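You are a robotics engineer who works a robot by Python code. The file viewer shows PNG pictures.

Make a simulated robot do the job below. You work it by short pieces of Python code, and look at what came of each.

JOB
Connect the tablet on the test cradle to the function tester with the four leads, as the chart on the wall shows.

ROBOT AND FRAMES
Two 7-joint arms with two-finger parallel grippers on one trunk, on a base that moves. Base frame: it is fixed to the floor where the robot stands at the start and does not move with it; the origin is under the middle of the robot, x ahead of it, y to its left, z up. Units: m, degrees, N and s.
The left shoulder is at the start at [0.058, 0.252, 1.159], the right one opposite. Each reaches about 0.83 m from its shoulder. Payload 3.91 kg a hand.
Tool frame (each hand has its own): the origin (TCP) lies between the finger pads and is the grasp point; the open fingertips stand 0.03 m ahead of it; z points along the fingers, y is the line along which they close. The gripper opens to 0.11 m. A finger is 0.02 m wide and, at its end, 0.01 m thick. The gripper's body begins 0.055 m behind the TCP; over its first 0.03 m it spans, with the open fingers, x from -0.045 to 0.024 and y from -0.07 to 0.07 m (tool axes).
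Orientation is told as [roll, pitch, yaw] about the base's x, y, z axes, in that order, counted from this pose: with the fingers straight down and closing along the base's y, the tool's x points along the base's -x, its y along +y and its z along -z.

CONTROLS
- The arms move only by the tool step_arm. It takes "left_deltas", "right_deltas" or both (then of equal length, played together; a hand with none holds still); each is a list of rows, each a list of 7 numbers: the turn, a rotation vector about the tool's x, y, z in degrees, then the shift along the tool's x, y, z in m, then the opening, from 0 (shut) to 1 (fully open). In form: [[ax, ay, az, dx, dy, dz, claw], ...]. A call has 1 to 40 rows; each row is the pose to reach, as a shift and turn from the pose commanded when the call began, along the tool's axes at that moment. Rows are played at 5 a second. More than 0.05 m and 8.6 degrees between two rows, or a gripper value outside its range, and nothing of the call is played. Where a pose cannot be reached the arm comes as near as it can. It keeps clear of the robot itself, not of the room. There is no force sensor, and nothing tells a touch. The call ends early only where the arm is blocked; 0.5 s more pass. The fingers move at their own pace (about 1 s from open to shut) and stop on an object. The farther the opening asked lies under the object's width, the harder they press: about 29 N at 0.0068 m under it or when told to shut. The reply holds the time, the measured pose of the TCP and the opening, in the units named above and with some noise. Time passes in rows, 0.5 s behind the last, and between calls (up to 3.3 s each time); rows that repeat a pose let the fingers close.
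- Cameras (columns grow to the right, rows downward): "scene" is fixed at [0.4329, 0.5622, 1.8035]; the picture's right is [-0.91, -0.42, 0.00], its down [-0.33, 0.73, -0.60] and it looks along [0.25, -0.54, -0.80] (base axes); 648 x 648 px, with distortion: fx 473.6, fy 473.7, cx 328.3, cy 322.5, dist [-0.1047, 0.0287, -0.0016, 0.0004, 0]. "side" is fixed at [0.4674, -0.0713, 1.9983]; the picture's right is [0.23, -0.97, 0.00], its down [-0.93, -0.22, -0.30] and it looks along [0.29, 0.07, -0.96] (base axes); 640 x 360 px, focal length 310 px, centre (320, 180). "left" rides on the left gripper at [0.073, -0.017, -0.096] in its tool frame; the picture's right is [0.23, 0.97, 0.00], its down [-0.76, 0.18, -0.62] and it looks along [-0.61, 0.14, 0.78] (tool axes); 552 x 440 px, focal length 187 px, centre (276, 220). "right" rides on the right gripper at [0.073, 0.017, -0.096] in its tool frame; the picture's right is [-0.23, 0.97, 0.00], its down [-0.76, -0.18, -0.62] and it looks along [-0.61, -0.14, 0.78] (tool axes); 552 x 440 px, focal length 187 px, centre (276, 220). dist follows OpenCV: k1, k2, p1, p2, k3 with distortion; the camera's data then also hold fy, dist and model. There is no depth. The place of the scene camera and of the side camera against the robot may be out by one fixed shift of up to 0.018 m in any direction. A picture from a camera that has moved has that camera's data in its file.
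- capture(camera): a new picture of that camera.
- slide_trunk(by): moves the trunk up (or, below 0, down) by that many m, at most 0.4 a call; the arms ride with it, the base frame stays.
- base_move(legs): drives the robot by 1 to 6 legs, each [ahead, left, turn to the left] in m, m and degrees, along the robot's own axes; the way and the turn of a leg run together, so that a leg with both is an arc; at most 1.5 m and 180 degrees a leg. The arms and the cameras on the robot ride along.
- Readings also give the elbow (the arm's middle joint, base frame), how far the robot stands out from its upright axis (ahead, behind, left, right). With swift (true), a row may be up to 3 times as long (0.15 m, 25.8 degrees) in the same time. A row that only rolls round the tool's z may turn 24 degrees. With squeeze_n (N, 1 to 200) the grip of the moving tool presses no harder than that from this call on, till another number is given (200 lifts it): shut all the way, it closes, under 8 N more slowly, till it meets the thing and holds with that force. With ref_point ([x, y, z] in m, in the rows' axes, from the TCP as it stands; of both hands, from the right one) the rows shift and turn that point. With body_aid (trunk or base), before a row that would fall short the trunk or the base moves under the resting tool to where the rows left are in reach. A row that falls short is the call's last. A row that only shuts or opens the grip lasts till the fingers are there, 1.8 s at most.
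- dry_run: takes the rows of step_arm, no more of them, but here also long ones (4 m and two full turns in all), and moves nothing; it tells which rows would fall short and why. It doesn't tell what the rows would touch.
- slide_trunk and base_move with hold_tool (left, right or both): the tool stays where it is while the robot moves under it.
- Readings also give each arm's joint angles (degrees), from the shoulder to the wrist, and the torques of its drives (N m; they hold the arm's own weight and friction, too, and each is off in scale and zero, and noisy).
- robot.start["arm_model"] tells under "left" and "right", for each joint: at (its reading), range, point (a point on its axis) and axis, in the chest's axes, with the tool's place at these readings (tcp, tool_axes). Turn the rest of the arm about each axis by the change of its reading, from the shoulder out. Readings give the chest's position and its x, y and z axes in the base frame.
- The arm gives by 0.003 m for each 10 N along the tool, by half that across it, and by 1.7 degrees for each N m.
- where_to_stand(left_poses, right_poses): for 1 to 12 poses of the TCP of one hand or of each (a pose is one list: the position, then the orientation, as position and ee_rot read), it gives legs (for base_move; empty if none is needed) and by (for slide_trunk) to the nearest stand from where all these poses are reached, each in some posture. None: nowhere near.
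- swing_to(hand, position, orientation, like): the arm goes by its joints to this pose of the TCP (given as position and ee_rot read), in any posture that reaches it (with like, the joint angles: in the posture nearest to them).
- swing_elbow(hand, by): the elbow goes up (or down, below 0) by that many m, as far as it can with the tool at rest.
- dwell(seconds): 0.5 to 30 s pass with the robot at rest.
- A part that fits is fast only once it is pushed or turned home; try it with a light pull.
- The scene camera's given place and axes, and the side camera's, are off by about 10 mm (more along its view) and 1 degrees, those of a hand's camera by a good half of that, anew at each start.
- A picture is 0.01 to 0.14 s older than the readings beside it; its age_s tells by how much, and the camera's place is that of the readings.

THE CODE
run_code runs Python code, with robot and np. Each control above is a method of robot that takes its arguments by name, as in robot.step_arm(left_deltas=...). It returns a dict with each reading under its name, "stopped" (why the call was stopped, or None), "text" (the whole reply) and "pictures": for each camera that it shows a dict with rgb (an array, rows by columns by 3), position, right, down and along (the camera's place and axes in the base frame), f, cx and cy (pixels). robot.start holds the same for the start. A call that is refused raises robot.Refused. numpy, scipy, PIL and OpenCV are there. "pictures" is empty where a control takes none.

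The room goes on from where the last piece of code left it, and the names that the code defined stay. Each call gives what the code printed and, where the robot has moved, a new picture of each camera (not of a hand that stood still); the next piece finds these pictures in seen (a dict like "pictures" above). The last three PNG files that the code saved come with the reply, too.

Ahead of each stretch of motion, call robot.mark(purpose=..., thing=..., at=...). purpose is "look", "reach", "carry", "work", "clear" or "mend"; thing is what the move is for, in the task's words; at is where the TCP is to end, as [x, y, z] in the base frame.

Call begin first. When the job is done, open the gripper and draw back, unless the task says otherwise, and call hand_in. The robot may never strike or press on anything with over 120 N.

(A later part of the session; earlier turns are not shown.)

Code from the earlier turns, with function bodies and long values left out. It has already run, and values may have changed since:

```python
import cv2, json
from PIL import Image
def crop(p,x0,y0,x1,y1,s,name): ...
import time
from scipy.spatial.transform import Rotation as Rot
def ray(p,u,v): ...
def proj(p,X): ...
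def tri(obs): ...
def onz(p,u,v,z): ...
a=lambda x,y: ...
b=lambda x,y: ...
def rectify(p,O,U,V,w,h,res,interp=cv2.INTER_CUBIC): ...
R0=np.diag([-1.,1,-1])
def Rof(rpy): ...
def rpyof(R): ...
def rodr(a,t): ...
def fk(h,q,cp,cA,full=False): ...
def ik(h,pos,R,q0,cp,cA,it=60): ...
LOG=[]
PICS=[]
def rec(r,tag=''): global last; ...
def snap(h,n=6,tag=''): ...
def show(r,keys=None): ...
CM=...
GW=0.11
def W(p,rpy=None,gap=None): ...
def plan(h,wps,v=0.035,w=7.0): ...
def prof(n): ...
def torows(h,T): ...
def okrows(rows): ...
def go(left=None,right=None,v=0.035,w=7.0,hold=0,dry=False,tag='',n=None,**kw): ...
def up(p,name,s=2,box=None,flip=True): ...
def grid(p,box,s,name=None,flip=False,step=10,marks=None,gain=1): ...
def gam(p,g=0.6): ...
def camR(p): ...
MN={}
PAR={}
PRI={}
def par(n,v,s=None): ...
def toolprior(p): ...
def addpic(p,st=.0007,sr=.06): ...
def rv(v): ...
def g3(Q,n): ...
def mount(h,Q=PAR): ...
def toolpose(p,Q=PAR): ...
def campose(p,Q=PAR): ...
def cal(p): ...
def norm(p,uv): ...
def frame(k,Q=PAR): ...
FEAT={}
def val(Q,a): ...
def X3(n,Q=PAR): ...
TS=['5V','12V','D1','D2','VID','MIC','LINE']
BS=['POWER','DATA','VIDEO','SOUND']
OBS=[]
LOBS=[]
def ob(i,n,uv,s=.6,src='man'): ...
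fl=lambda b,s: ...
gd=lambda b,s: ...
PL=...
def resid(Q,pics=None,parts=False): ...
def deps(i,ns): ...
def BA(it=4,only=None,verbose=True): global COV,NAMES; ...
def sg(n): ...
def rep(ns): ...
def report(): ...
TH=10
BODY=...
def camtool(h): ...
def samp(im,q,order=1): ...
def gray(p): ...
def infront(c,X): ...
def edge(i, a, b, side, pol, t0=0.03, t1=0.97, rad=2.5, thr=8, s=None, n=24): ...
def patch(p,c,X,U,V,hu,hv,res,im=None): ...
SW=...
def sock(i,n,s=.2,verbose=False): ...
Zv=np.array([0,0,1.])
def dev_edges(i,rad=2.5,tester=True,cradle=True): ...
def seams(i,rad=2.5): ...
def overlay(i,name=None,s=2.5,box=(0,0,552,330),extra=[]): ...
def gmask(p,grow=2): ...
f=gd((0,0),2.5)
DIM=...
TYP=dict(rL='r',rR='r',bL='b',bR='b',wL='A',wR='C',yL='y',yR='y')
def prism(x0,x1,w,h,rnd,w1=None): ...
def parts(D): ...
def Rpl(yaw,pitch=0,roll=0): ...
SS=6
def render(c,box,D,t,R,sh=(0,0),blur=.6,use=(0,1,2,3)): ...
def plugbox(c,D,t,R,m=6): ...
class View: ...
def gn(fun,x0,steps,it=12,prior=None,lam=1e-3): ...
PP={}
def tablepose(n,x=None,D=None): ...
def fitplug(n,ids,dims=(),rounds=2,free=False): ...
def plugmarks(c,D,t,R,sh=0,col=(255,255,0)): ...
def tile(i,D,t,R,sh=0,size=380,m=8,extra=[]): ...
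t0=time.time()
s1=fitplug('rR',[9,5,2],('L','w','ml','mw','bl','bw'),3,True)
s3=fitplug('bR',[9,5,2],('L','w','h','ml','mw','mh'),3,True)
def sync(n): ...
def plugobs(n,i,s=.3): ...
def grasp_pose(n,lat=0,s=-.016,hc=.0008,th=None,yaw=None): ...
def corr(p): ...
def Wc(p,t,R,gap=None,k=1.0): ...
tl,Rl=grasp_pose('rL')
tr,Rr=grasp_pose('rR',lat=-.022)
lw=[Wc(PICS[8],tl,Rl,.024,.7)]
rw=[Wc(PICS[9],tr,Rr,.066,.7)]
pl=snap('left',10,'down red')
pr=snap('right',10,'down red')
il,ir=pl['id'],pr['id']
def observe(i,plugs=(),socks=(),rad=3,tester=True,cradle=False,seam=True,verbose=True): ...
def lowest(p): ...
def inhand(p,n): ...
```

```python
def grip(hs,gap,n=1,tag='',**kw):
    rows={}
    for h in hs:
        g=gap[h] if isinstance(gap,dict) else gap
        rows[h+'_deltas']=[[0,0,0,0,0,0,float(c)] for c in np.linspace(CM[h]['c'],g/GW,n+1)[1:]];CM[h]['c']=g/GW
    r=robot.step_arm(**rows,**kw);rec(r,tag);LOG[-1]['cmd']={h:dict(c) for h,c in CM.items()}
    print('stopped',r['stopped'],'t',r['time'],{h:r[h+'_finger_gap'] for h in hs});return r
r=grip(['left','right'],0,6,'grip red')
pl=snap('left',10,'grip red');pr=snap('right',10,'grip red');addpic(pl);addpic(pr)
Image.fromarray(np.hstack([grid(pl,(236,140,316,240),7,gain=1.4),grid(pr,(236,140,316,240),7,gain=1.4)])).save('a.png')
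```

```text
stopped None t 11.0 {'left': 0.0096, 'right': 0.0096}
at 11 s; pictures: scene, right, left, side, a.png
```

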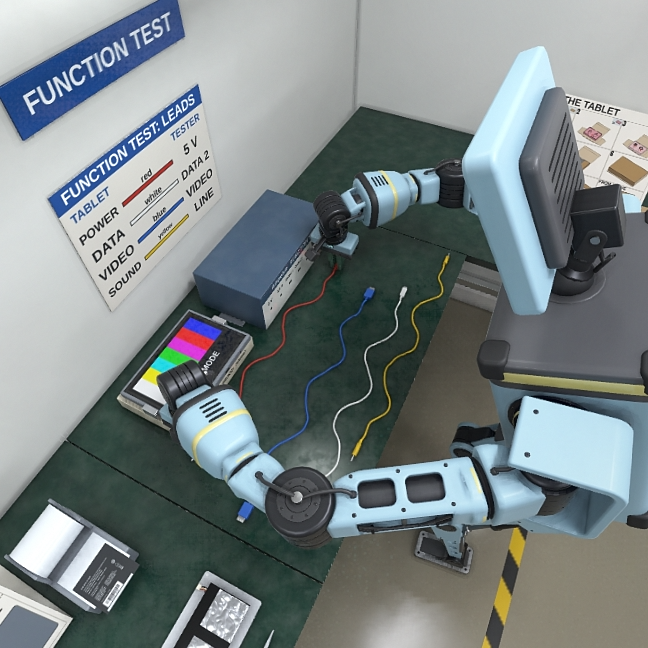

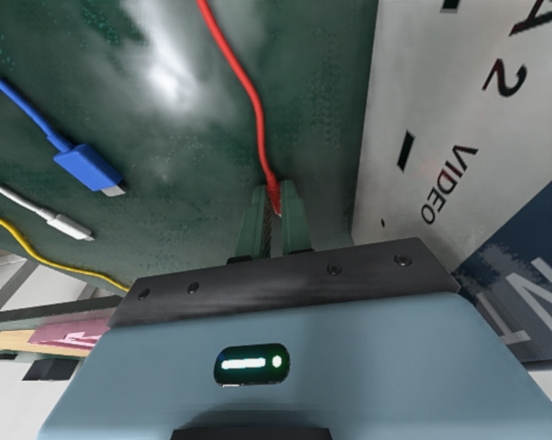

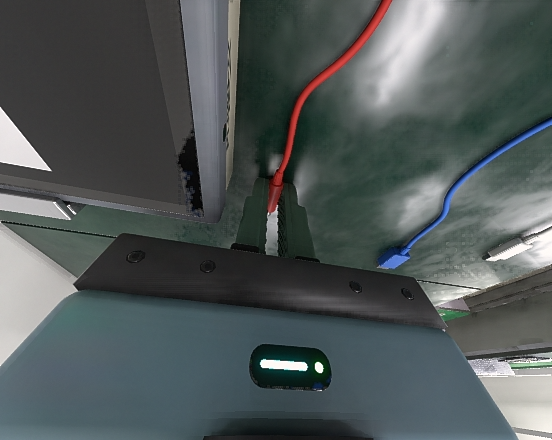

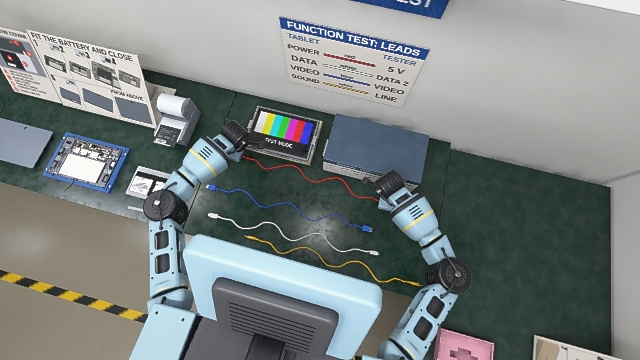

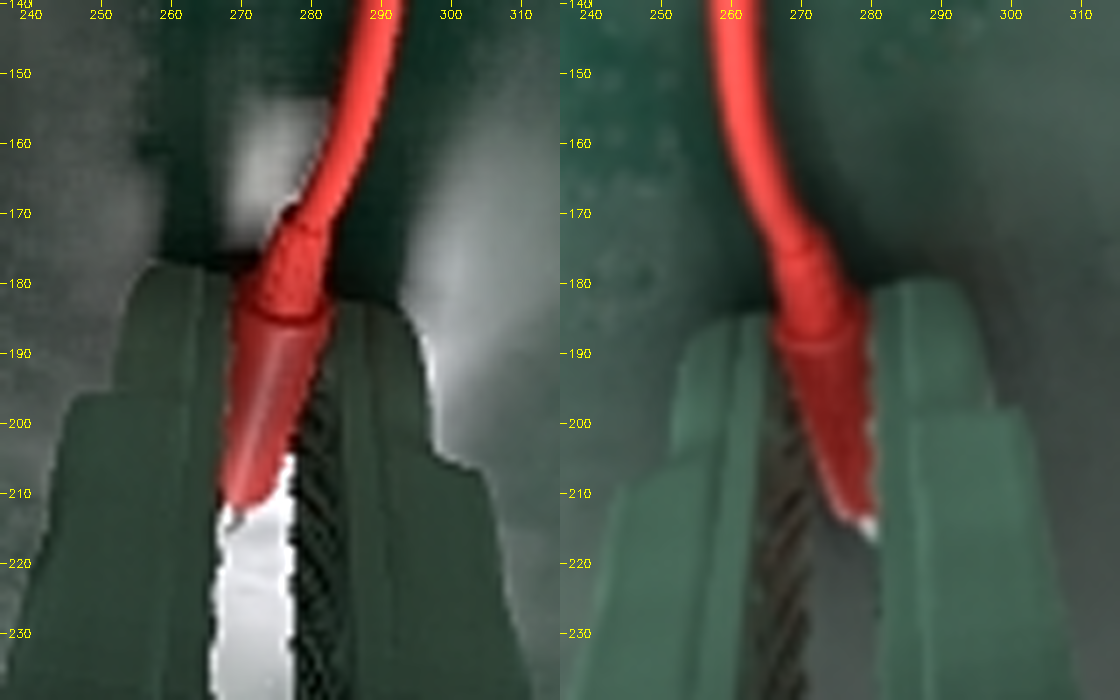

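```python
HP={}
for h,i,n in(('left',10,'rL'),('right',11,'rR')):
    t,R=inhand(PICS[i],n);t[1]=0;ex=R[:,0].copy();ex[1]=0;ex/=np.linalg.norm(ex)
    HP[h]=dict(n=n,x=t[0],y=0.,z=t[2],pitch=np.degrees(np.arctan2(ex[2],-ex[0])),yaw=0.)
def hpose(H):
    R=Rot.from_euler('y',H['pitch'],degrees=True).as_matrix()@R0@Rpl(H['yaw'],0,H.get('roll',0));return np.array([H['x'],H['y'],H['z']]),R
def worldplug(p,H=None):
    t,R=toolpose(p);th,Rh=hpose(H or HP[p['h']]);return t+R@th,R@Rh
def fithand(p,keys=('x','y'),H=None,apply=False):
    H=dict(H or HP[p['h']]);D=DIM[TYP[H['n']]];v=View(p['id'],D,*worldplug(p,H),band=3,grow=0,use=(0,1,2))
    fun=lambda x:v.res(D,*worldplug(p,dict(H,**dict(zip(keys,x)))))
    x,rms=gn(fun,[H[k] for k in keys],[3e-4 if len(k)==1 else .8 for k in keys]);H.update(zip(keys,x))
    print(p['h'],{k:round(float(H[k]*(1e3 if len(k)==1 else 1)),2) for k in('x','y','z','pitch','yaw')},'rms',round(rms,1))
    if apply:HP[p['h']]=H
    return H
def htile(p,H=None,size=560,box=(246,160,306,230),extra=[],gain=1.4):
    H=H or HP[p['h']];return grid(p,box,size/(box[2]-box[0]),marks=plugmarks(cal(p),DIM[TYP[H['n']]],*worldplug(p,H))+extra,gain=gain)
print(HP)
for p in(pl,pr):fithand(p);fithand(p,('x','y','pitch','yaw'))
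Image.fromarray(np.hstack([htile(pl),htile(pr)])).save('a.png')
Image.fromarray(np.hstack([grid(PICS[10],(246,160,306,230),9.3,gain=1.4),grid(pl,(246,160,306,230),9.3,gain=1.4)])).save('b.png')
for a_,b_ in((PICS[10],pl),(PICS[11],pr)):
    for bx in[(20,10,180,200),(380,60,540,230)]:
        A,B=[gray(x)[bx[1]:bx[3],bx[0]:bx[2]].astype(np.float32) for x in(a_,b_)]
        print(cv2.findTransformECC(A,B,np.eye(2,3,dtype=np.float32),cv2.MOTION_TRANSLATION)[1][:,2])
```

```text
{'left': {'n': 'rL', 'x': np.float64(-0.014964677212298732), 'y': 0.0, 'z': np.float64(0.028470019918001185), 'pitch': np.float64(9.688245449142732), 'yaw': 0.0}, 'right': {'n': 'rR', 'x': np.float64(-0.015237892815540824), 'y': 0.0, 'z': np.float64(0.030245507187631807), 'pitch': np.float64(10.120020205642096), 'yaw': 0.0}}
left {'x': -15.19, 'y': 0.45, 'z': 28.47, 'pitch': 9.69, 'yaw': 0.0} rms 19.6
left {'x': -14.1, 'y': 0.98, 'z': 28.47, 'pitch': 12.44, 'yaw': 1.51} rms 19.0
right {'x': -15.21, 'y': -0.71, 'z': 30.25, 'pitch': 10.12, 'yaw': 0.0} rms 12.6
right {'x': -17.79, 'y': -0.46, 'z': 30.25, 'pitch': -2.41, 'yaw': 2.63} rms 11.5
[ 1.1703 -0.5235]
[-0.0476 -0.2999]
[-0.1235  0.0987]
[ 0.7903 -0.6436]
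at 11 s; pictures: a.png, b.png
```

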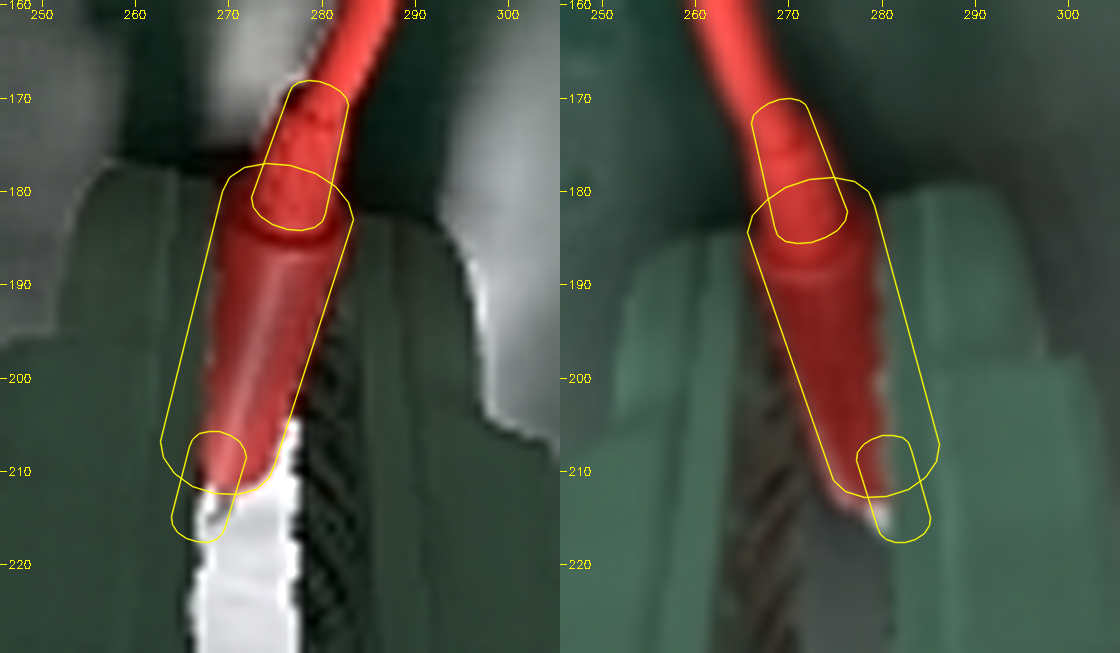

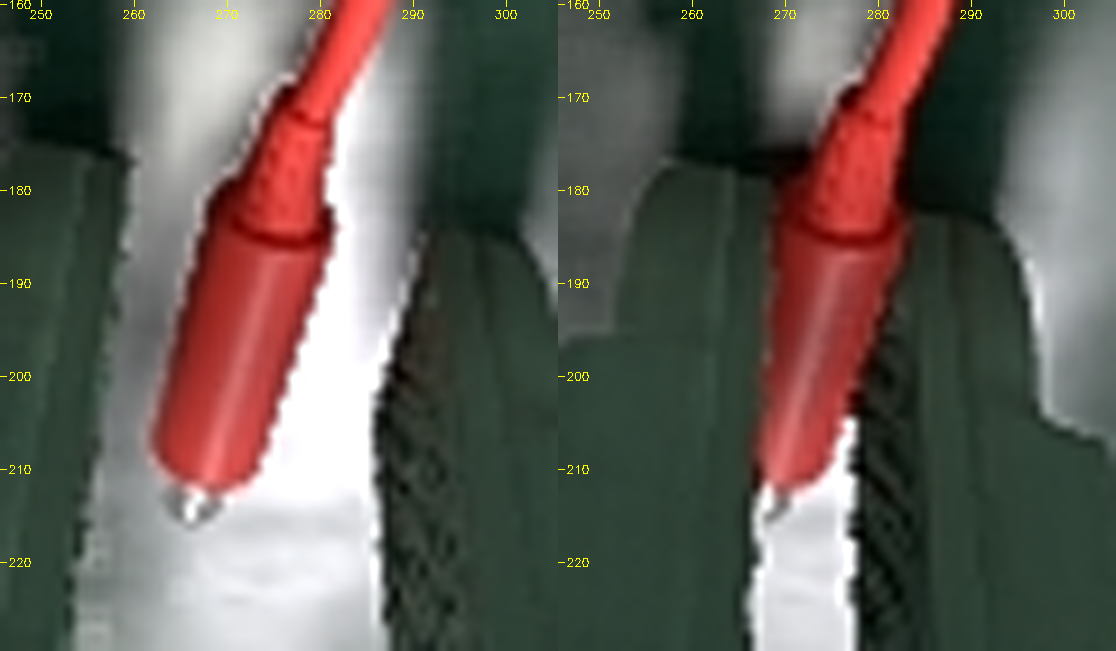

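```python
def ins_pose(h,sn,d,dy=0,dz=0,H=None):
    # tool pose with the plug's metal tip d in front of the socket face (d<0: inside)
    H=H or HP[h];D=DIM[TYP[H['n']]];O,U,V,N=frame(FEAT[sn][0]);Rp=np.array([N,-U,V]).T
    th,Rh=hpose(H);R=Rp@Rh.T;X=X3(sn)-N*(d+D['ml'])-U*dy+V*dz
    return X-R@th,R
def state(p,sn,H=None):
    H=H or HP[p['h']];D=DIM[TYP[H['n']]];t,R=worldplug(p,H);O,U,V,N=frame(FEAT[sn][0]);e=t+R[:,0]*D['ml']-X3(sn)
    o=np.array([-e@N,-e@U,e@V])*1e3
    print(f"{p['h']} {sn}: tip before face {o[0]:.2f}, left {o[1]:.2f}, up {o[2]:.2f} mm; yaw {np.degrees(-R[:,0]@U):.2f} pitch {np.degrees(R[2,0]):.2f} roll {np.degrees(R[2,1]):.2f}");return o
tl,Rl=ins_pose('left','POWER',.014);tr,Rr=ins_pose('right','5V',.014);print(tl,rpyof(Rl),tr,rpyof(Rr))
lw=[W([.826,.334,.915],[0,-10,76]),W([.800,.305,.935],[0,-10,30]),W([.806,.289,.933],[0,-10,4]),W(tl,rpyof(Rl))]
rw=[W([.775,-.238,.917],[0,-10,-84]),W([.755,-.16,.945],[0,-10,-42]),W([.765,-.05,.94],[0,-10,-6]),W(tr,rpyof(Rr))]
go(left=lw,right=rw,dry=True,v=.028)
robot.mark(purpose='carry',thing='red lead to POWER and 5 V',at=[float(x) for x in tl])
r=go(left=lw,right=rw,v=.028,tag='carry red')
pl=snap('left',10,'front red');pr=snap('right',10,'front red');addpic(pl);addpic(pr)
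state(pl,'POWER');state(pr,'5V')
def smark(p,sn):
    O,U,V,N=frame(FEAT[sn][0]);a_,b_=SW[sn];t=np.linspace(0,2*np.pi,25)
    cs=np.c_[np.cos(t)*a_,np.sin(t)*b_] if a_==b_ else np.array([(1,1),(1,-1),(-1,-1),(-1,1),(1,1)])*[a_,b_]
    return [(proj(cal(p),X3(sn)+cs[:,:1]*U+cs[:,1:]*V),(0,255,255))]
Image.fromarray(np.hstack([htile(pl,box=(236,160,316,250),extra=smark(pl,'POWER')),htile(pr,box=(236,160,316,250),extra=smark(pr,'5V'))])).save('a.png')
```

```text
[0.8237 0.2866 0.9312] [-0.     -9.6882 -1.7096] [ 0.8073 -0.0162  0.9357] [  0.     -10.12    -1.8197]
dry 16 every row is in reach
rows 16 stopped None t 14.7
["left joints allow a turn about the tool's z of: [20.0, -320.0]", "right joints allow a turn about the tool's z of: [310.0, -50.0]"]
left cmd [0.8237 0.2866 0.9312] [-0.  -9.7 -1.7] err mm [-1.2  0.8 -0.2] rot [-0.1, -9.9, -1.7] gap 0.0096 q [108.0, 41.1, -86.5, 78.1, -100.3, 80.1, -144.3]
right cmd [ 0.8073 -0.0162  0.9357] [  0.  -10.1  -1.8] err mm [0.  0.5 1.3] rot [0.2, -9.9, -1.7] gap 0.0096 q [108.6, 7.0, -86.7, 66.2, -105.0, 85.0, -118.9]
left POWER: tip before face 15.05, left 0.58, up -0.23 mm; yaw -0.05 pitch 0.21 roll -0.08
right 5V: tip before face 13.70, left 0.87, up 0.85 mm; yaw 0.19 pitch -0.01 roll 0.06
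at 15 s; pictures: scene, right, left, side, a.png
```

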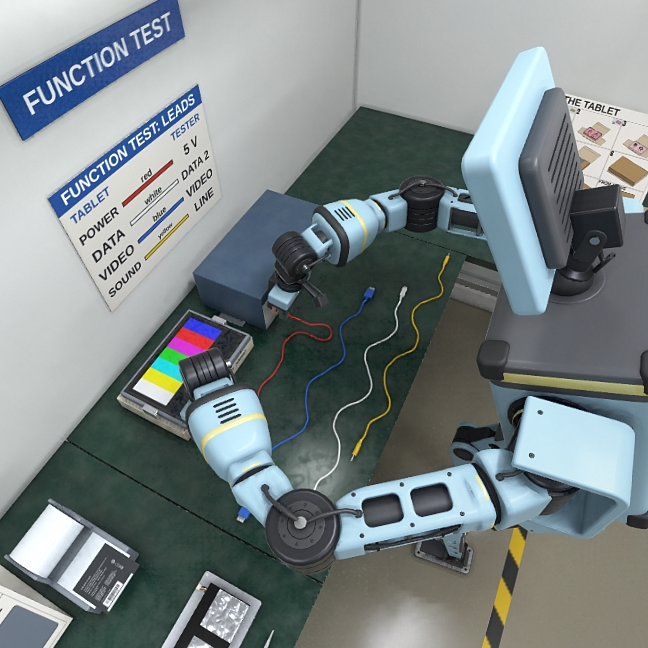

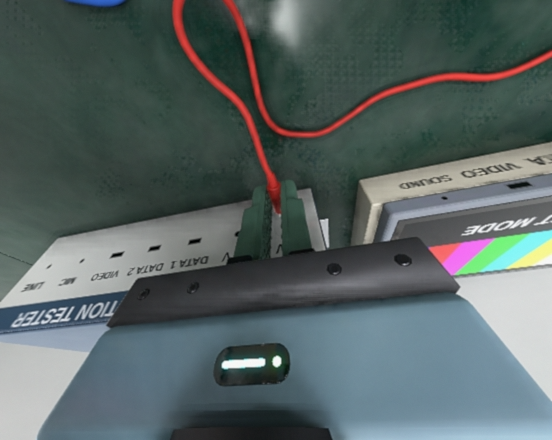

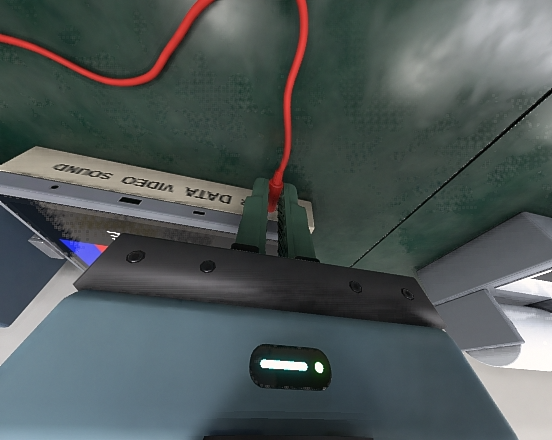

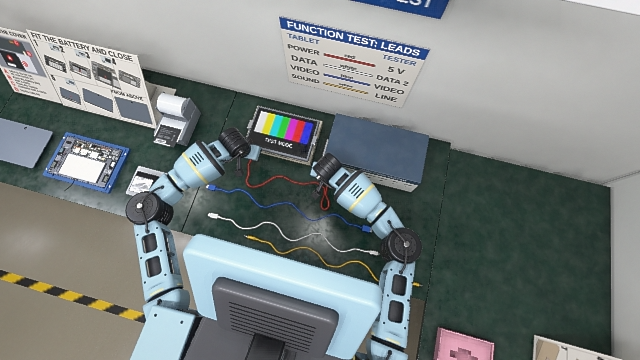

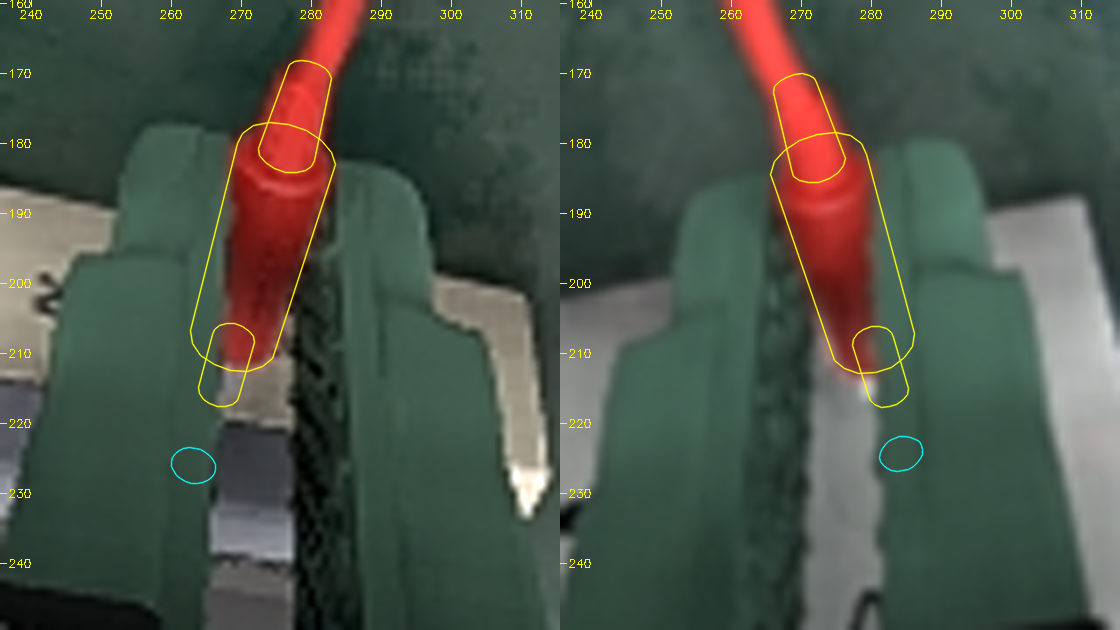

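```python
FEAT.update(BbL=('B','BL','CH'),BbR=('B','BR','CH'))
for i in(12,13):pass
def dev_edges(i,rad=2.5,tester=True,cradle=True):
    o={};c=cal(PICS[i])
    O,U,V,N=frame('P');s_=(c['position']-O)@U
    if tester and (c['position']-O)@N<-.01:
        o['Pb']=edge(i,'PbL','PbR',Zv,1,rad=rad);o['Pm']=edge(i,'PmL','PmR',Zv,-1,rad=rad)
        o['PL']=edge(i,'PbL','PmL',U,1,.1,.9,rad=rad);o['PR']=edge(i,'PbR','PmR',U,-1,.1,.9,rad=rad)
    O,U,V,N=frame('C');s_=(c['position']-O)@U
    if cradle and (c['position']-O)@N<-.04:
        o['Cb']=edge(i,'CbL','CbR',Zv,1,rad=rad);o['Bb']=edge(i,'BbL','BbR',Zv,-1,rad=min(rad,2.5))
        if s_>0:o['CL']=edge(i,'CbL','CtL',U,1,.1,.9,rad=rad)
        if s_<PAR['CW']:o['CR']=edge(i,'CbR','CtR',U,-1,.1,.9,rad=rad)
    return o
il,ir=pl['id'],pr['id']
PAR['sSOUND']=.2167
observe(il,[],BS,tester=False,cradle=True);observe(ir,[],TS+BS,cradle=True);observe(4,[],BS,tester=False,cradle=True);observe(5,[],TS+BS,cradle=True)
BA(3)
for i in(il,ir,4,5):
    for n in TS+BS:sock(i,n,.25,i in(il,ir))
ob(5,'5V',fl((40,100,520,300),3)(320,307),.3) if not any(o['i']==5 and o['n']=='5V' for o in OBS) else None
BA(3);report();state(pl,'POWER');state(pr,'5V')
def worst(k=2.0):
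    for o,r in zip(OBS+LOBS,resid(PAR,parts=True)):
        if np.sqrt(np.mean(r**2))>k*.7:print('res',o['i'],o.get('n') or(o['a'],o['b']),r.round(1)[:8])
worst()
Image.fromarray(np.vstack([overlay(il,None,3.5,(0,130,340,260)),overlay(ir,None,3.5,(212,130,552,260)),overlay(ir,None,3.5,(0,180,340,330))])).save('a.png')
```

```text
14 {'Cb': 23, 'Bb': 4, 'CL': 2, 'CR': 7, 'seam': (22, 0), 'socks': ['DATA', 'VIDEO', 'SOUND']}
15 {'Pb': 23, 'Pm': 21, 'PL': 11, 'PR': 17, 'Cb': 23, 'Bb': 15, 'seam': (0, 8), 'socks': ['D1', 'D2', 'VID', 'MIC', 'LINE', 'VIDEO']}
4 {'Cb': 22, 'Bb': 21, 'CL': 3, 'CR': 6, 'seam': (21, 0), 'socks': ['POWER', 'DATA', 'VIDEO']}
5 {'Pb': 22, 'PL': 14, 'Cb': 18, 'Bb': 13, 'seam': (0, 22), 'socks': ['5V', 'D1', 'D2', 'VID', 'MIC']}
BA n 853 rms 1.2 med 0.19
14 DATA size mm 9.2 3.0 px mm [0.82 1.08] off [-0.  -0.2 -0.4]
14 VIDEO size mm 14.7 5.2 px mm [0.74 0.92] off [-0.  -0.5 -0.5]
14 SOUND size mm 4.0 3.8 px mm [0.67 0.74] off [-0.  -0.4 -0.6]
15 D1 size mm 12.9 5.1 px mm [1.11 1.18] off [-0.  -0.1 -0.2]
15 D2 size mm 12.6 5.1 px mm [1.2  1.13] off [-0.  -0.1 -0.2]
15 VID size mm 14.2 5.0 px mm [1.28 1.08] off [-0.  -0.1 -0. ]
15 MIC size mm 4.6 4.6 px mm [1.37 1.03] off [ 0.   0.1 -0. ]
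15 LINE size mm 4.6 4.4 px mm [1.46 0.98] off [-0.  -0.1 -0. ]
15 VIDEO size mm 14.2 5.1 px mm [0.68 0.73] off [ 0.   0.3 -0.3]
15 SOUND size mm 3.4 3.2 px mm [0.76 0.92] off [ 0.   0.8 -0.4]
BA n 855 rms 1.24 med 0.19
mleftt0=1.7±0.3 mleftt1=2.0±0.2 mleftt2=-3.7±0.8 mleftr0=-1.3±0.8 mleftr1=-6.0±1.3 mleftr2=0.7±1.0
mrightt0=3.8±0.3 mrightt1=1.4±0.3 mrightt2=-4.6±0.8 mrightr0=7.8±0.7 mrightr1=-8.9±1.1 mrightr2=2.5±0.9
mscenet0=10.9±6.8 mscenet1=8.9±4.6 mscenet2=-16.1±5.8 mscener0=-6.9±5.3 mscener1=1.7±7.0 mscener2=-9.2±2.4
msidet0=-1.4±10.6 msidet1=7.5±9.8 msidet2=2.0±4.2 msider0=0.2±8.0 msider1=1.2±9.4 msider2=-5.9±3.5
zt=860.9±0.9 Px=852.8±0.5 Py=14.2±0.4 Pa=-32.4±1.3 PW=346.6±0.7 PH=116.6±0.7 Ph=47.8±0.2 Pb=91.4±0.2 s5V=32.1±0.3 s12V=79.0±2.4 sD1=126.3±0.3 sD2=173.3±0.4 sVID=220.3±0.4 sMIC=267.6±0.5 sLINE=314.6±0.7
Cx=865.7±0.6 Cy=334.8±0.5 Ca=-30.4±1.7 CW=267.3±0.6 CH=40.5±0.3 Bs=-3.7±0.3 Bh=47.8±0.3 SH=48.0±10.0 sPOWER=52.3±0.5 sDATA=106.6±0.4 sVIDEO=160.7±0.4 sSOUND=214.9±0.5
fw=9.3±0.3 fz=29.8±0.8 gsx=24.2±0.7 gsz=-64.1±0.9 gs1=45.3±0.6 gs2=24.8±0.3 gcy=54.5±0.7 gcx=23.4±0.7 gcz=-55.4±1.0 gcz2=-73.8±0.9
left POWER: tip before face 8.32, left 3.21, up -3.39 mm; yaw -0.03 pitch 0.21 roll -0.14
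right 5V: tip before face 14.31, left 1.20, up -0.09 mm; yaw 0.19 pitch -0.00 roll 0.04
res 0 c3 [1.9 1.7]
res 0 f1 [2.2 1. ]
res 4 CtR [-3.3  1.8]
res 5 PbR [1.5 1.5]
res 5 PtL [ 2.8 -1.1]
res 5 CbR [ 3.1 -1. ]
res 6 bL [ 0.9 -2. ]
res 6 yR [ 0.4 -2. ]
res 2 rL [0.7 2. ]
res 1 wR [-2.8  0. ]
res 14 ('BbL', 'BbR') [-17.6 -14.4 -14.7 -19. ]
res 15 ('SR1', 'SR2') [ 0.3 -0.3 -0.2  0.1  0.1  3.7 -1.8 -3.4]
at 15 s; pictures: a.png
```

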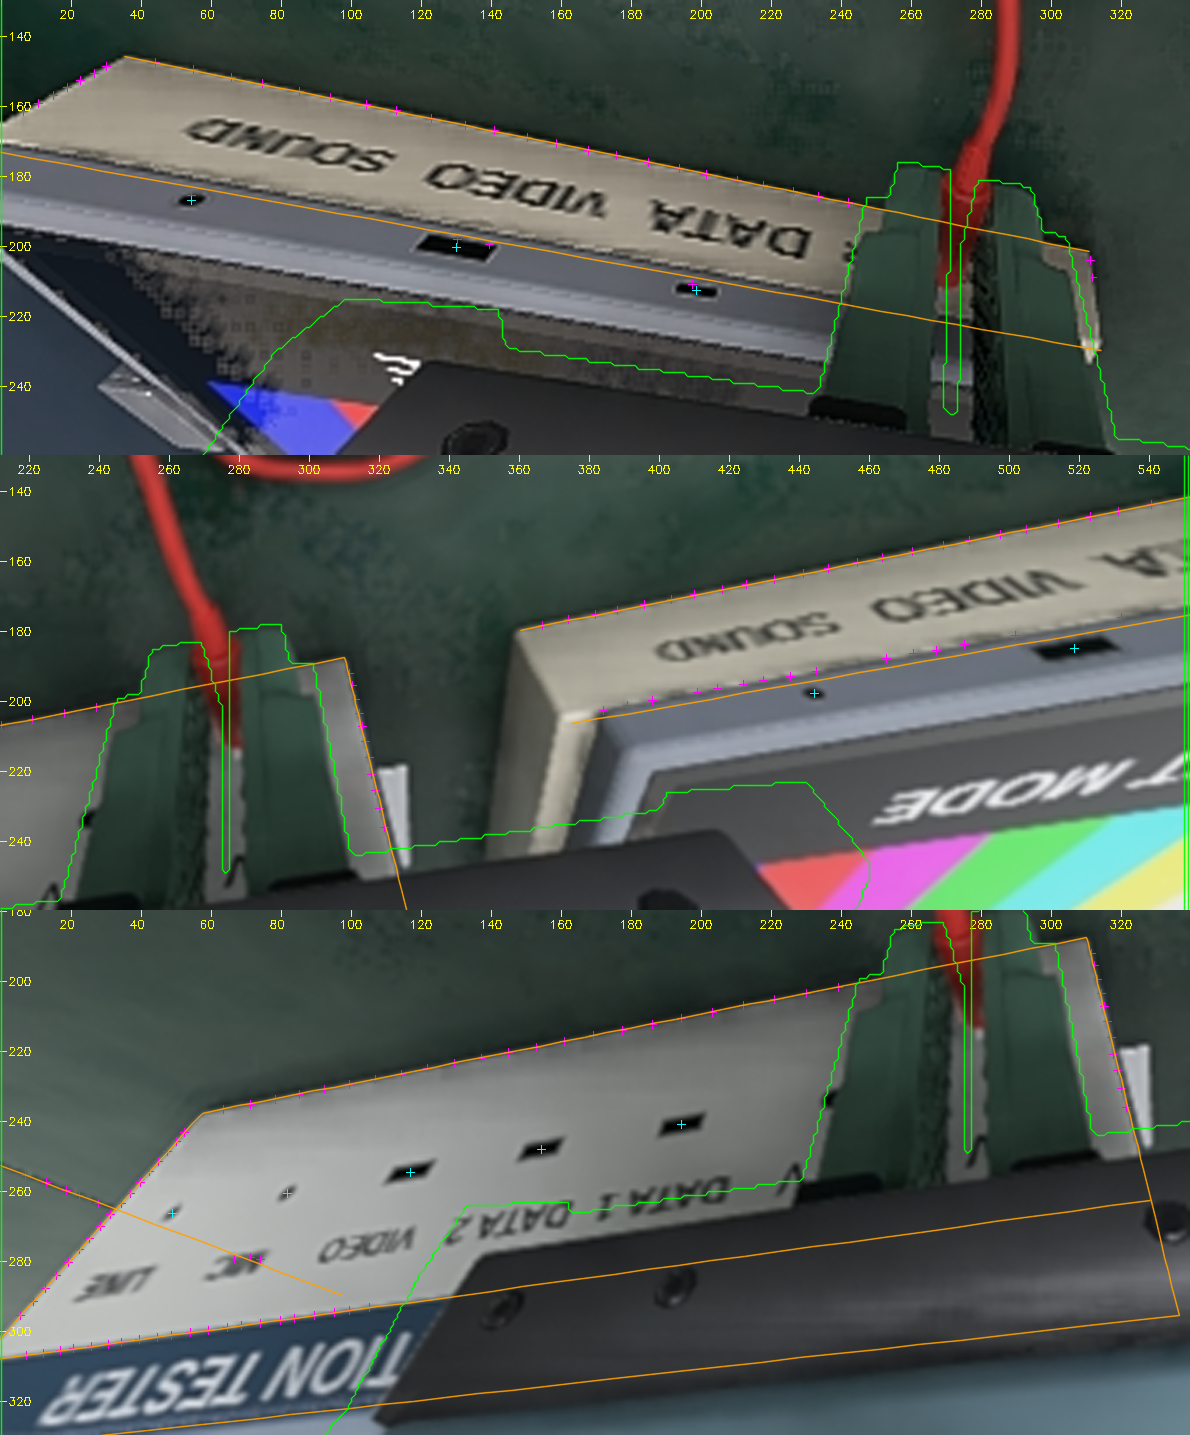

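```python
par('Bb',.041,.005);FEAT.update(BbL=('B','BL','Bb'),BbR=('B','BR','Bb'));PRI['Bs']=(-.003,.005)
LOBS[:]=[o for o in LOBS if not(o['a']=='BbL' or(o['i']==15 and o['a']=='SR1'))]
edge(15,'SR1','SR2',[0,1,0],0,0,.6,2.2,3)
for n in BS+TS:PRI.pop('s'+n,None);PAR.pop('s'+n)
par('sP0',.0321,.01);par('sPd',.04708,.002);par('sB0',.0523,.01);par('sBd',.0542,.002)
def val(Q,a):
    if isinstance(a,tuple):return Q[a[0]]+a[2]*Q[a[1]]
    return (-Q[a[1:]] if a[0]=='-' else Q[a]) if isinstance(a,str) else a
_deps=deps
def deps(i,ns):
    d=_deps(i,ns)
    for n in ns:
        for a_ in FEAT[n][1:]:
            if isinstance(a_,tuple):d|=set(a_[:2])
    return d
for k,n in enumerate(TS):FEAT[n]=('P',('sP0','sPd',k),'Ph','Pd')
for k,n in enumerate(BS):FEAT[n]=('B',('sB0','sBd',k),'Bh')
def report():
    for h in('left','right'):rep([f'm{h}{k}{i}' for k in'tr' for i in range(3)])
    rep(['zt','Px','Py','Pa','PW','Ph','Pd','sP0','sPd']);rep(['Cx','Cy','Ca','CW','CH','Bs','Bh','Bb','sB0','sBd'])
print([edge(i,'BbL','BbR',Zv,-1,rad=2.5,thr=12) for i in(4,5,14,15)])
BA(3);report();worst(2.5)
def refresh(h):
    H=HP[h];n=H['n'];sync(n);t,R=inhand(PICS[H['ref']],n);ex=R[:,0];H.update(x=t[0]+H.get('dx',0),z=t[2]+H.get('dz',0),pitch=np.degrees(np.arctan2(ex[2],-ex[0]))+H.get('dp',0))
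HP['left']['ref']=10;HP['right']['ref']=11
def sigma(p,sn):
    h=p['h']
    def f():
        refresh(h);H=HP[h];D=DIM[TYP[H['n']]];t,R=worldplug(p,H);return t+R[:,0]*D['ml']-X3(sn)
    f0=f();J=np.zeros((3,len(NAMES)))
    for n,k in NAMES.items():
        if n[0]=='p' and n[1].isdigit() and not n.startswith((f"p{p['id']}t",f"p{p['id']}r",f"p{HP[h]['ref']}t",f"p{HP[h]['ref']}r")):continue
        PAR[n]+=1e-6;J[:,k]=(f()-f0)/1e-6;PAR[n]-=1e-6
    f();print('  sigma mm',(np.sqrt(np.diag(J@COV@J.T))*1e3).round(2))
for p,sn in((pl,'POWER'),(pr,'5V')):sigma(p,sn);state(p,sn);print(HP[p['h']],corr(p)[0])
Image.fromarray(np.hstack([grid(PICS[10],(170,0,300,240),3.5,gain=1.3,marks=[(proj(cal(PICS[10]),np.array([X3(a_)+(X3(b_)-X3(a_))*t for t in(0,.5)])),col) for a_,b_,col in(('CbL','CbR',(255,160,0)),('BbL','BbR',(255,0,255)),('POWER','VIDEO',(0,255,255)))]),grid(PICS[10],(170,0,300,240),3.5,gain=1.3)])).save('a.png')
```

```text
[22, 12, 21, 21]
BA n 870 rms 0.49 med 0.19
mleftt0=1.7±0.3 mleftt1=1.9±0.2 mleftt2=-3.8±0.8 mleftr0=-1.3±0.8 mleftr1=-6.0±1.3 mleftr2=0.8±1.0
mrightt0=3.8±0.3 mrightt1=1.5±0.3 mrightt2=-4.7±0.8 mrightr0=7.8±0.7 mrightr1=-8.5±1.1 mrightr2=2.5±0.9
zt=860.8±0.9 Px=853.0±0.5 Py=14.6±0.4 Pa=-32.6±1.3 PW=347.0±0.7 Ph=47.9±0.2 Pd=-0.6±0.1 sP0=32.1±0.3 sPd=47.1±0.1
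Cx=866.0±0.6 Cy=334.8±0.5 Ca=-31.4±1.7 CW=267.7±0.5 CH=38.9±0.6 Bs=-4.2±0.3 Bh=48.2±0.3 Bb=40.8±0.3 sB0=52.7±0.4 sBd=54.0±0.2
res 0 c3 [1.9 1.6]
res 0 f1 [2.3 1. ]
res 5 PtL [ 2.8 -1.1]
res 1 wR [-2.9  0.1]
  sigma mm [0.6  0.3  0.49]
left POWER: tip before face 8.17, left 3.46, up -3.70 mm; yaw 0.04 pitch 0.22 roll -0.14
{'n': 'rL', 'x': np.float64(-0.014973651024196623), 'y': 0.0, 'z': np.float64(0.028479948596465472), 'pitch': np.float64(9.68788304656849), 'yaw': 0.0, 'ref': 10} [ 0.0007 -0.0003  0.0004]
  sigma mm [0.42 0.34 0.29]
right 5V: tip before face 14.49, left 1.14, up 0.01 mm; yaw 0.20 pitch -0.01 roll 0.06
{'n': 'rR', 'x': np.float64(-0.015210669471032648), 'y': 0.0, 'z': np.float64(0.030254800661838104), 'pitch': np.float64(10.112512127889259), 'yaw': 0.0, 'ref': 11} [ 0.0002 -0.0011 -0.0002]
at 15 s; pictures: a.png
```

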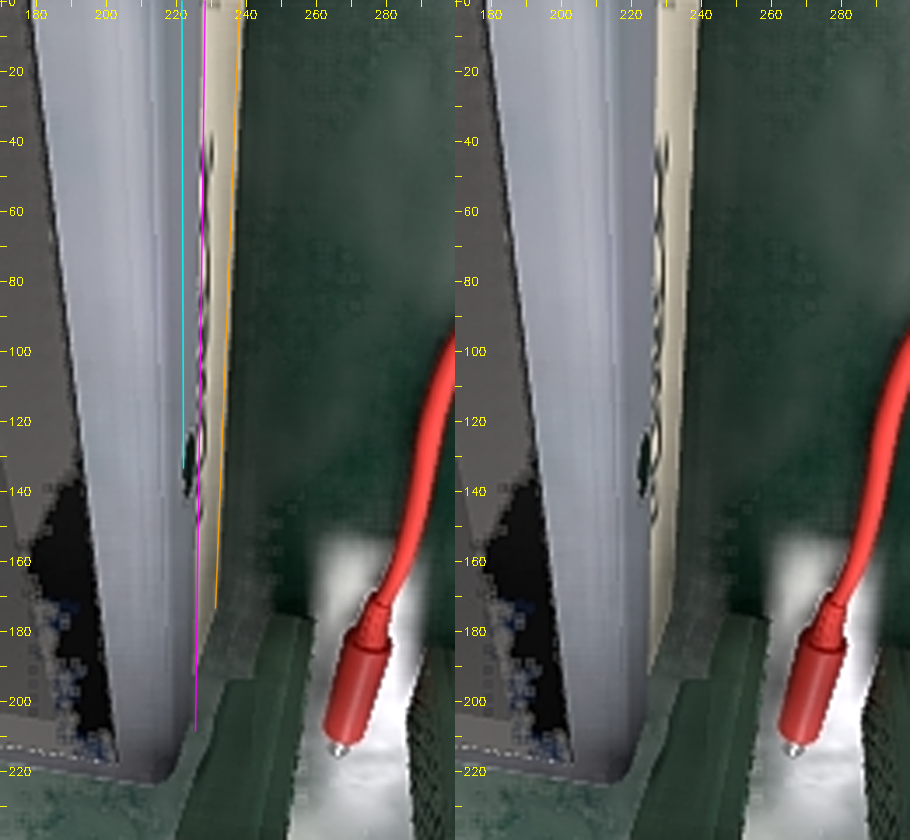

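```python
ob(10,'POWER',(223.4,131.7),.6);print(edge(10,'CbL','CbR',[-1,0,0],-1,0.02,.5,rad=3))
BA(3);report()
for p,sn in((pl,'POWER'),(pr,'5V')):sigma(p,sn);state(p,sn)
def toward(p,sn,d,dy=0,dz=0,rot=True,gap=None):
    h=p['h'];t,R=ins_pose(h,sn,d,dy,dz);return Wc(p,t,R,gap)
r=go(left=[toward(pl,'POWER',.003)],right=[toward(pr,'5V',.003)],v=.006,tag='near red')
def look(h,sn,tag,n=8,ba=True):
    p=snap(h,n,tag);addpic(p);i=p['id']
    if sn in BS:observe(i,[],BS,tester=False,cradle=True,seam=h=='left')
    else:observe(i,[],TS+(BS if sn=='5V' else[]),cradle=sn=='5V',seam=False)
    if ba:BA(2,verbose=False)
    refresh(h);state(p,sn);dt,dR=corr(p);print('  cmd-actual mm',(dt*1e3).round(1),np.degrees(Rot.from_matrix(dR).as_rotvec()).round(2));return p
pl=look('left','POWER','near red');pr=look('right','5V','near red')
Image.fromarray(np.hstack([htile(pl,box=(246,170,306,240),size=480,extra=smark(pl,'POWER')),htile(pr,box=(246,170,306,240),size=480,extra=smark(pr,'5V'))])).save('a.png')
```

```text
23
BA n 895 rms 0.49 med 0.18
mleftt0=1.7±0.3 mleftt1=1.8±0.2 mleftt2=-3.9±0.8 mleftr0=-1.5±0.8 mleftr1=-5.2±1.1 mleftr2=0.4±1.0
mrightt0=3.8±0.3 mrightt1=1.5±0.3 mrightt2=-4.8±0.8 mrightr0=7.8±0.7 mrightr1=-8.3±1.1 mrightr2=2.3±0.9
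zt=860.8±0.9 Px=852.9±0.4 Py=14.6±0.4 Pa=-32.4±1.3 PW=346.9±0.6 Ph=47.9±0.2 Pd=-0.6±0.1 sP0=32.1±0.3 sPd=47.1±0.1
Cx=865.8±0.5 Cy=334.6±0.4 Ca=-31.3±1.5 CW=267.5±0.5 CH=38.9±0.6 Bs=-4.2±0.2 Bh=48.2±0.2 Bb=40.8±0.2 sB0=52.8±0.3 sBd=54.0±0.1
  sigma mm [0.49 0.28 0.41]
left POWER: tip before face 8.09, left 3.58, up -3.87 mm; yaw 0.03 pitch 0.23 roll -0.13
  sigma mm [0.42 0.33 0.29]
right 5V: tip before face 14.46, left 1.07, up -0.02 mm; yaw 0.19 pitch -0.01 roll 0.06
rows 4 stopped None t 15.9
["left joints allow a turn about the tool's z of: [20.0, -320.0]", "right joints allow a turn about the tool's z of: [310.0, -50.0]"]
left cmd [0.8287 0.2829 0.9352] [ 0.1 -9.5 -1.8] err mm [-0.5  0.2 -0.6] rot [0.2, -9.2, -1.6] gap 0.0096 q [108.6, 39.5, -86.5, 75.8, -99.8, 81.1, -145.0]
right cmd [ 0.8187 -0.0175  0.9357] [ -0.1 -10.1  -2. ] err mm [-0.2 -1.5  0.1] rot [0.2, -10.0, -1.8] gap 0.0096 q [108.8, 6.0, -86.6, 62.7, -104.8, 84.5, -121.3]
16 {'Cb': 22, 'Bb': 22, 'CL': 5, 'CR': 8, 'seam': (22, 0), 'socks': ['DATA', 'VIDEO', 'SOUND']}
left POWER: tip before face 2.62, left 0.17, up -0.34 mm; yaw 0.08 pitch -0.37 roll 0.14
  cmd-actual mm [ 0.3 -0.3  0.7] [-0.02 -0.15 -0.01]
17 {'Pb': 23, 'Pm': 22, 'PL': 13, 'PR': 14, 'Cb': 23, 'Bb': 23, 'socks': ['D1', 'D2', 'VID', 'MIC', 'LINE', 'SOUND']}
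right 5V: tip before face 3.39, left -0.72, up 0.13 mm; yaw 0.13 pitch -0.05 roll 0.03
  cmd-actual mm [ 0.5 -0.2 -0.1] [-0.09 -0.06 -0.3 ]
at 16 s; pictures: scene, right, left, side, a.png
```

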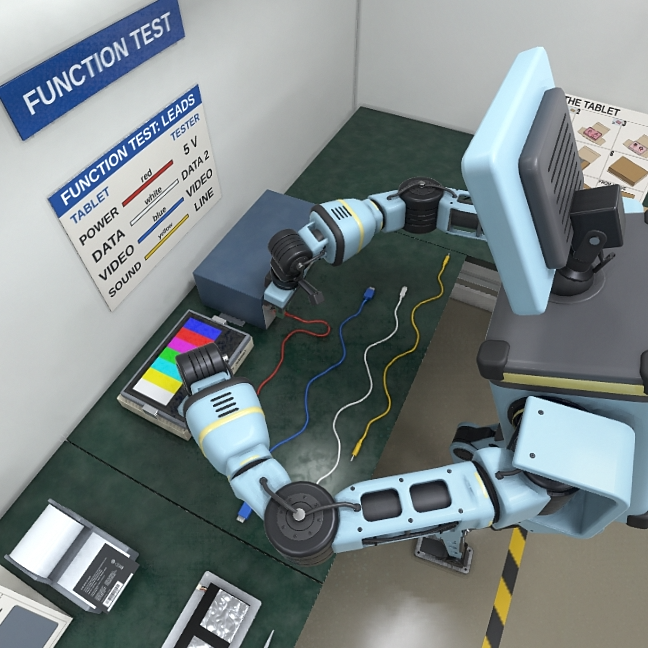

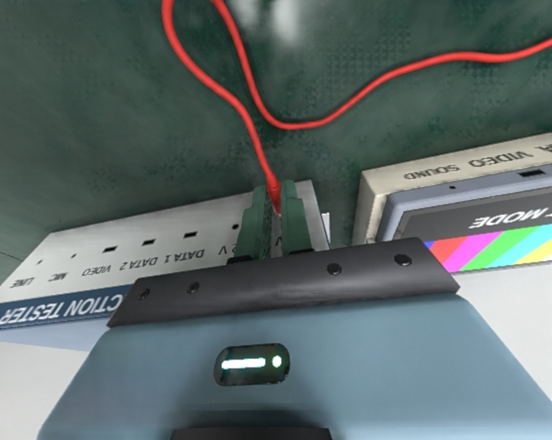

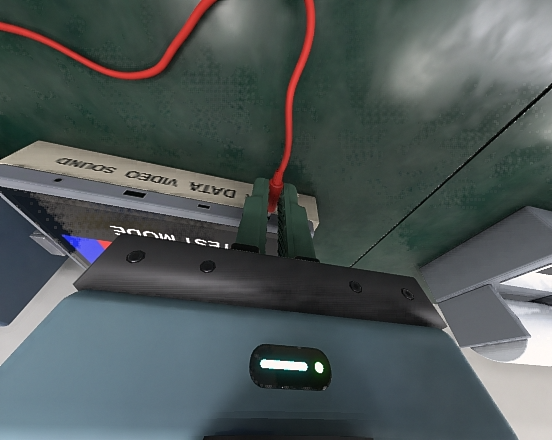

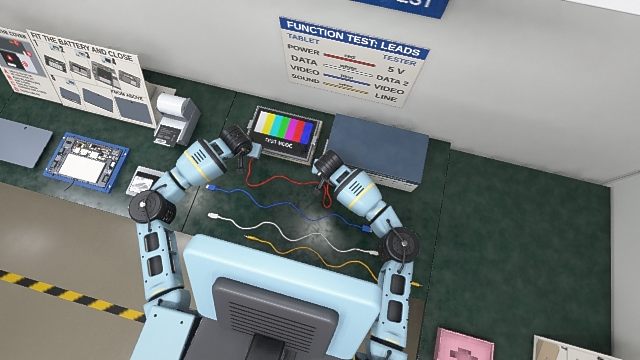

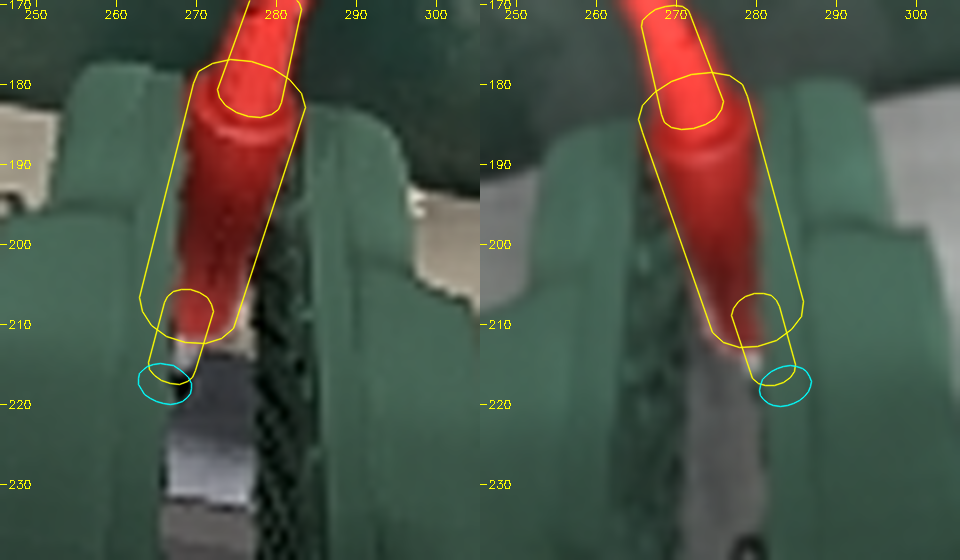

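```python
robot.mark(purpose='work',thing='red lead into POWER and 5 V',at=[float(x) for x in ins_pose('left','POWER',-.0095)[0]])
r=go(left=[toward(pl,'POWER',.0012),toward(pl,'POWER',-.004)],right=[toward(pr,'5V',.0012),toward(pr,'5V',-.004)],v=.002,tag='enter red')
print(r['left_joint torques'],LOG[-2]['left_joint torques']);print(r['right_joint torques'],LOG[-2]['right_joint torques'])
pl0,pr0=pl,pr
pl=look('left','POWER','enter red');pr=look('right','5V','enter red')
Image.fromarray(np.hstack([htile(pl,box=(246,170,306,240),size=480,extra=smark(pl,'POWER')),htile(pr,box=(246,170,306,240),size=480,extra=smark(pr,'5V'))])).save('a.png')
```

```text
rows 5 stopped None t 17.2
["left joints allow a turn about the tool's z of: [20.0, -320.0]", "right joints allow a turn about the tool's z of: [310.0, -50.0]"]
left cmd [0.8354 0.2825 0.9352] [-0.  -9.8 -1.8] err mm [-3.8 -0.8 -0.6] rot [-0.1, -9.8, -1.8] gap 0.0096 q [108.5, 39.0, -86.3, 74.6, -99.9, 80.6, -145.7]
right cmd [ 0.8261 -0.0169  0.9355] [ -0.1 -10.2  -2.1] err mm [-2.5  0.3  0.5] rot [0.0, -9.7, -2.3] gap 0.0096 q [108.9, 4.6, -86.5, 59.5, -104.5, 84.5, -122.6]
[28.59, 0.43, 10.17, -0.23, -0.28, -1.16, -0.19] [27.19, 2.36, 9.28, 0.15, -0.07, -0.41, -0.09]
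[21.33, 0.98, 7.29, -0.49, -1.08, -1.11, 0.09] [19.78, 0.5, 7.61, 1.08, -0.1, -0.21, 0.15]
18 {'Cb': 23, 'Bb': 22, 'CL': 5, 'CR': 7, 'seam': (22, 0), 'socks': ['DATA', 'VIDEO', 'SOUND']}
left POWER: tip before face -1.07, left -0.17, up 1.07 mm; yaw 0.11 pitch 0.16 roll -0.05
  cmd-actual mm [ 3.3 -0.  -0.4] [ 0.04  0.01 -0.12]
19 {'Pb': 23, 'Pm': 22, 'PL': 14, 'PR': 13, 'Cb': 23, 'Bb': 23, 'socks': ['D1', 'D2', 'VID', 'MIC', 'LINE', 'SOUND']}
right 5V: tip before face -1.45, left 0.06, up 0.73 mm; yaw -0.40 pitch -0.31 roll -0.05
  cmd-actual mm [ 2.9 -0.6 -0.9] [-0.05 -0.37  0.1 ]
at 17 s; pictures: scene, right, left, side, a.png
```

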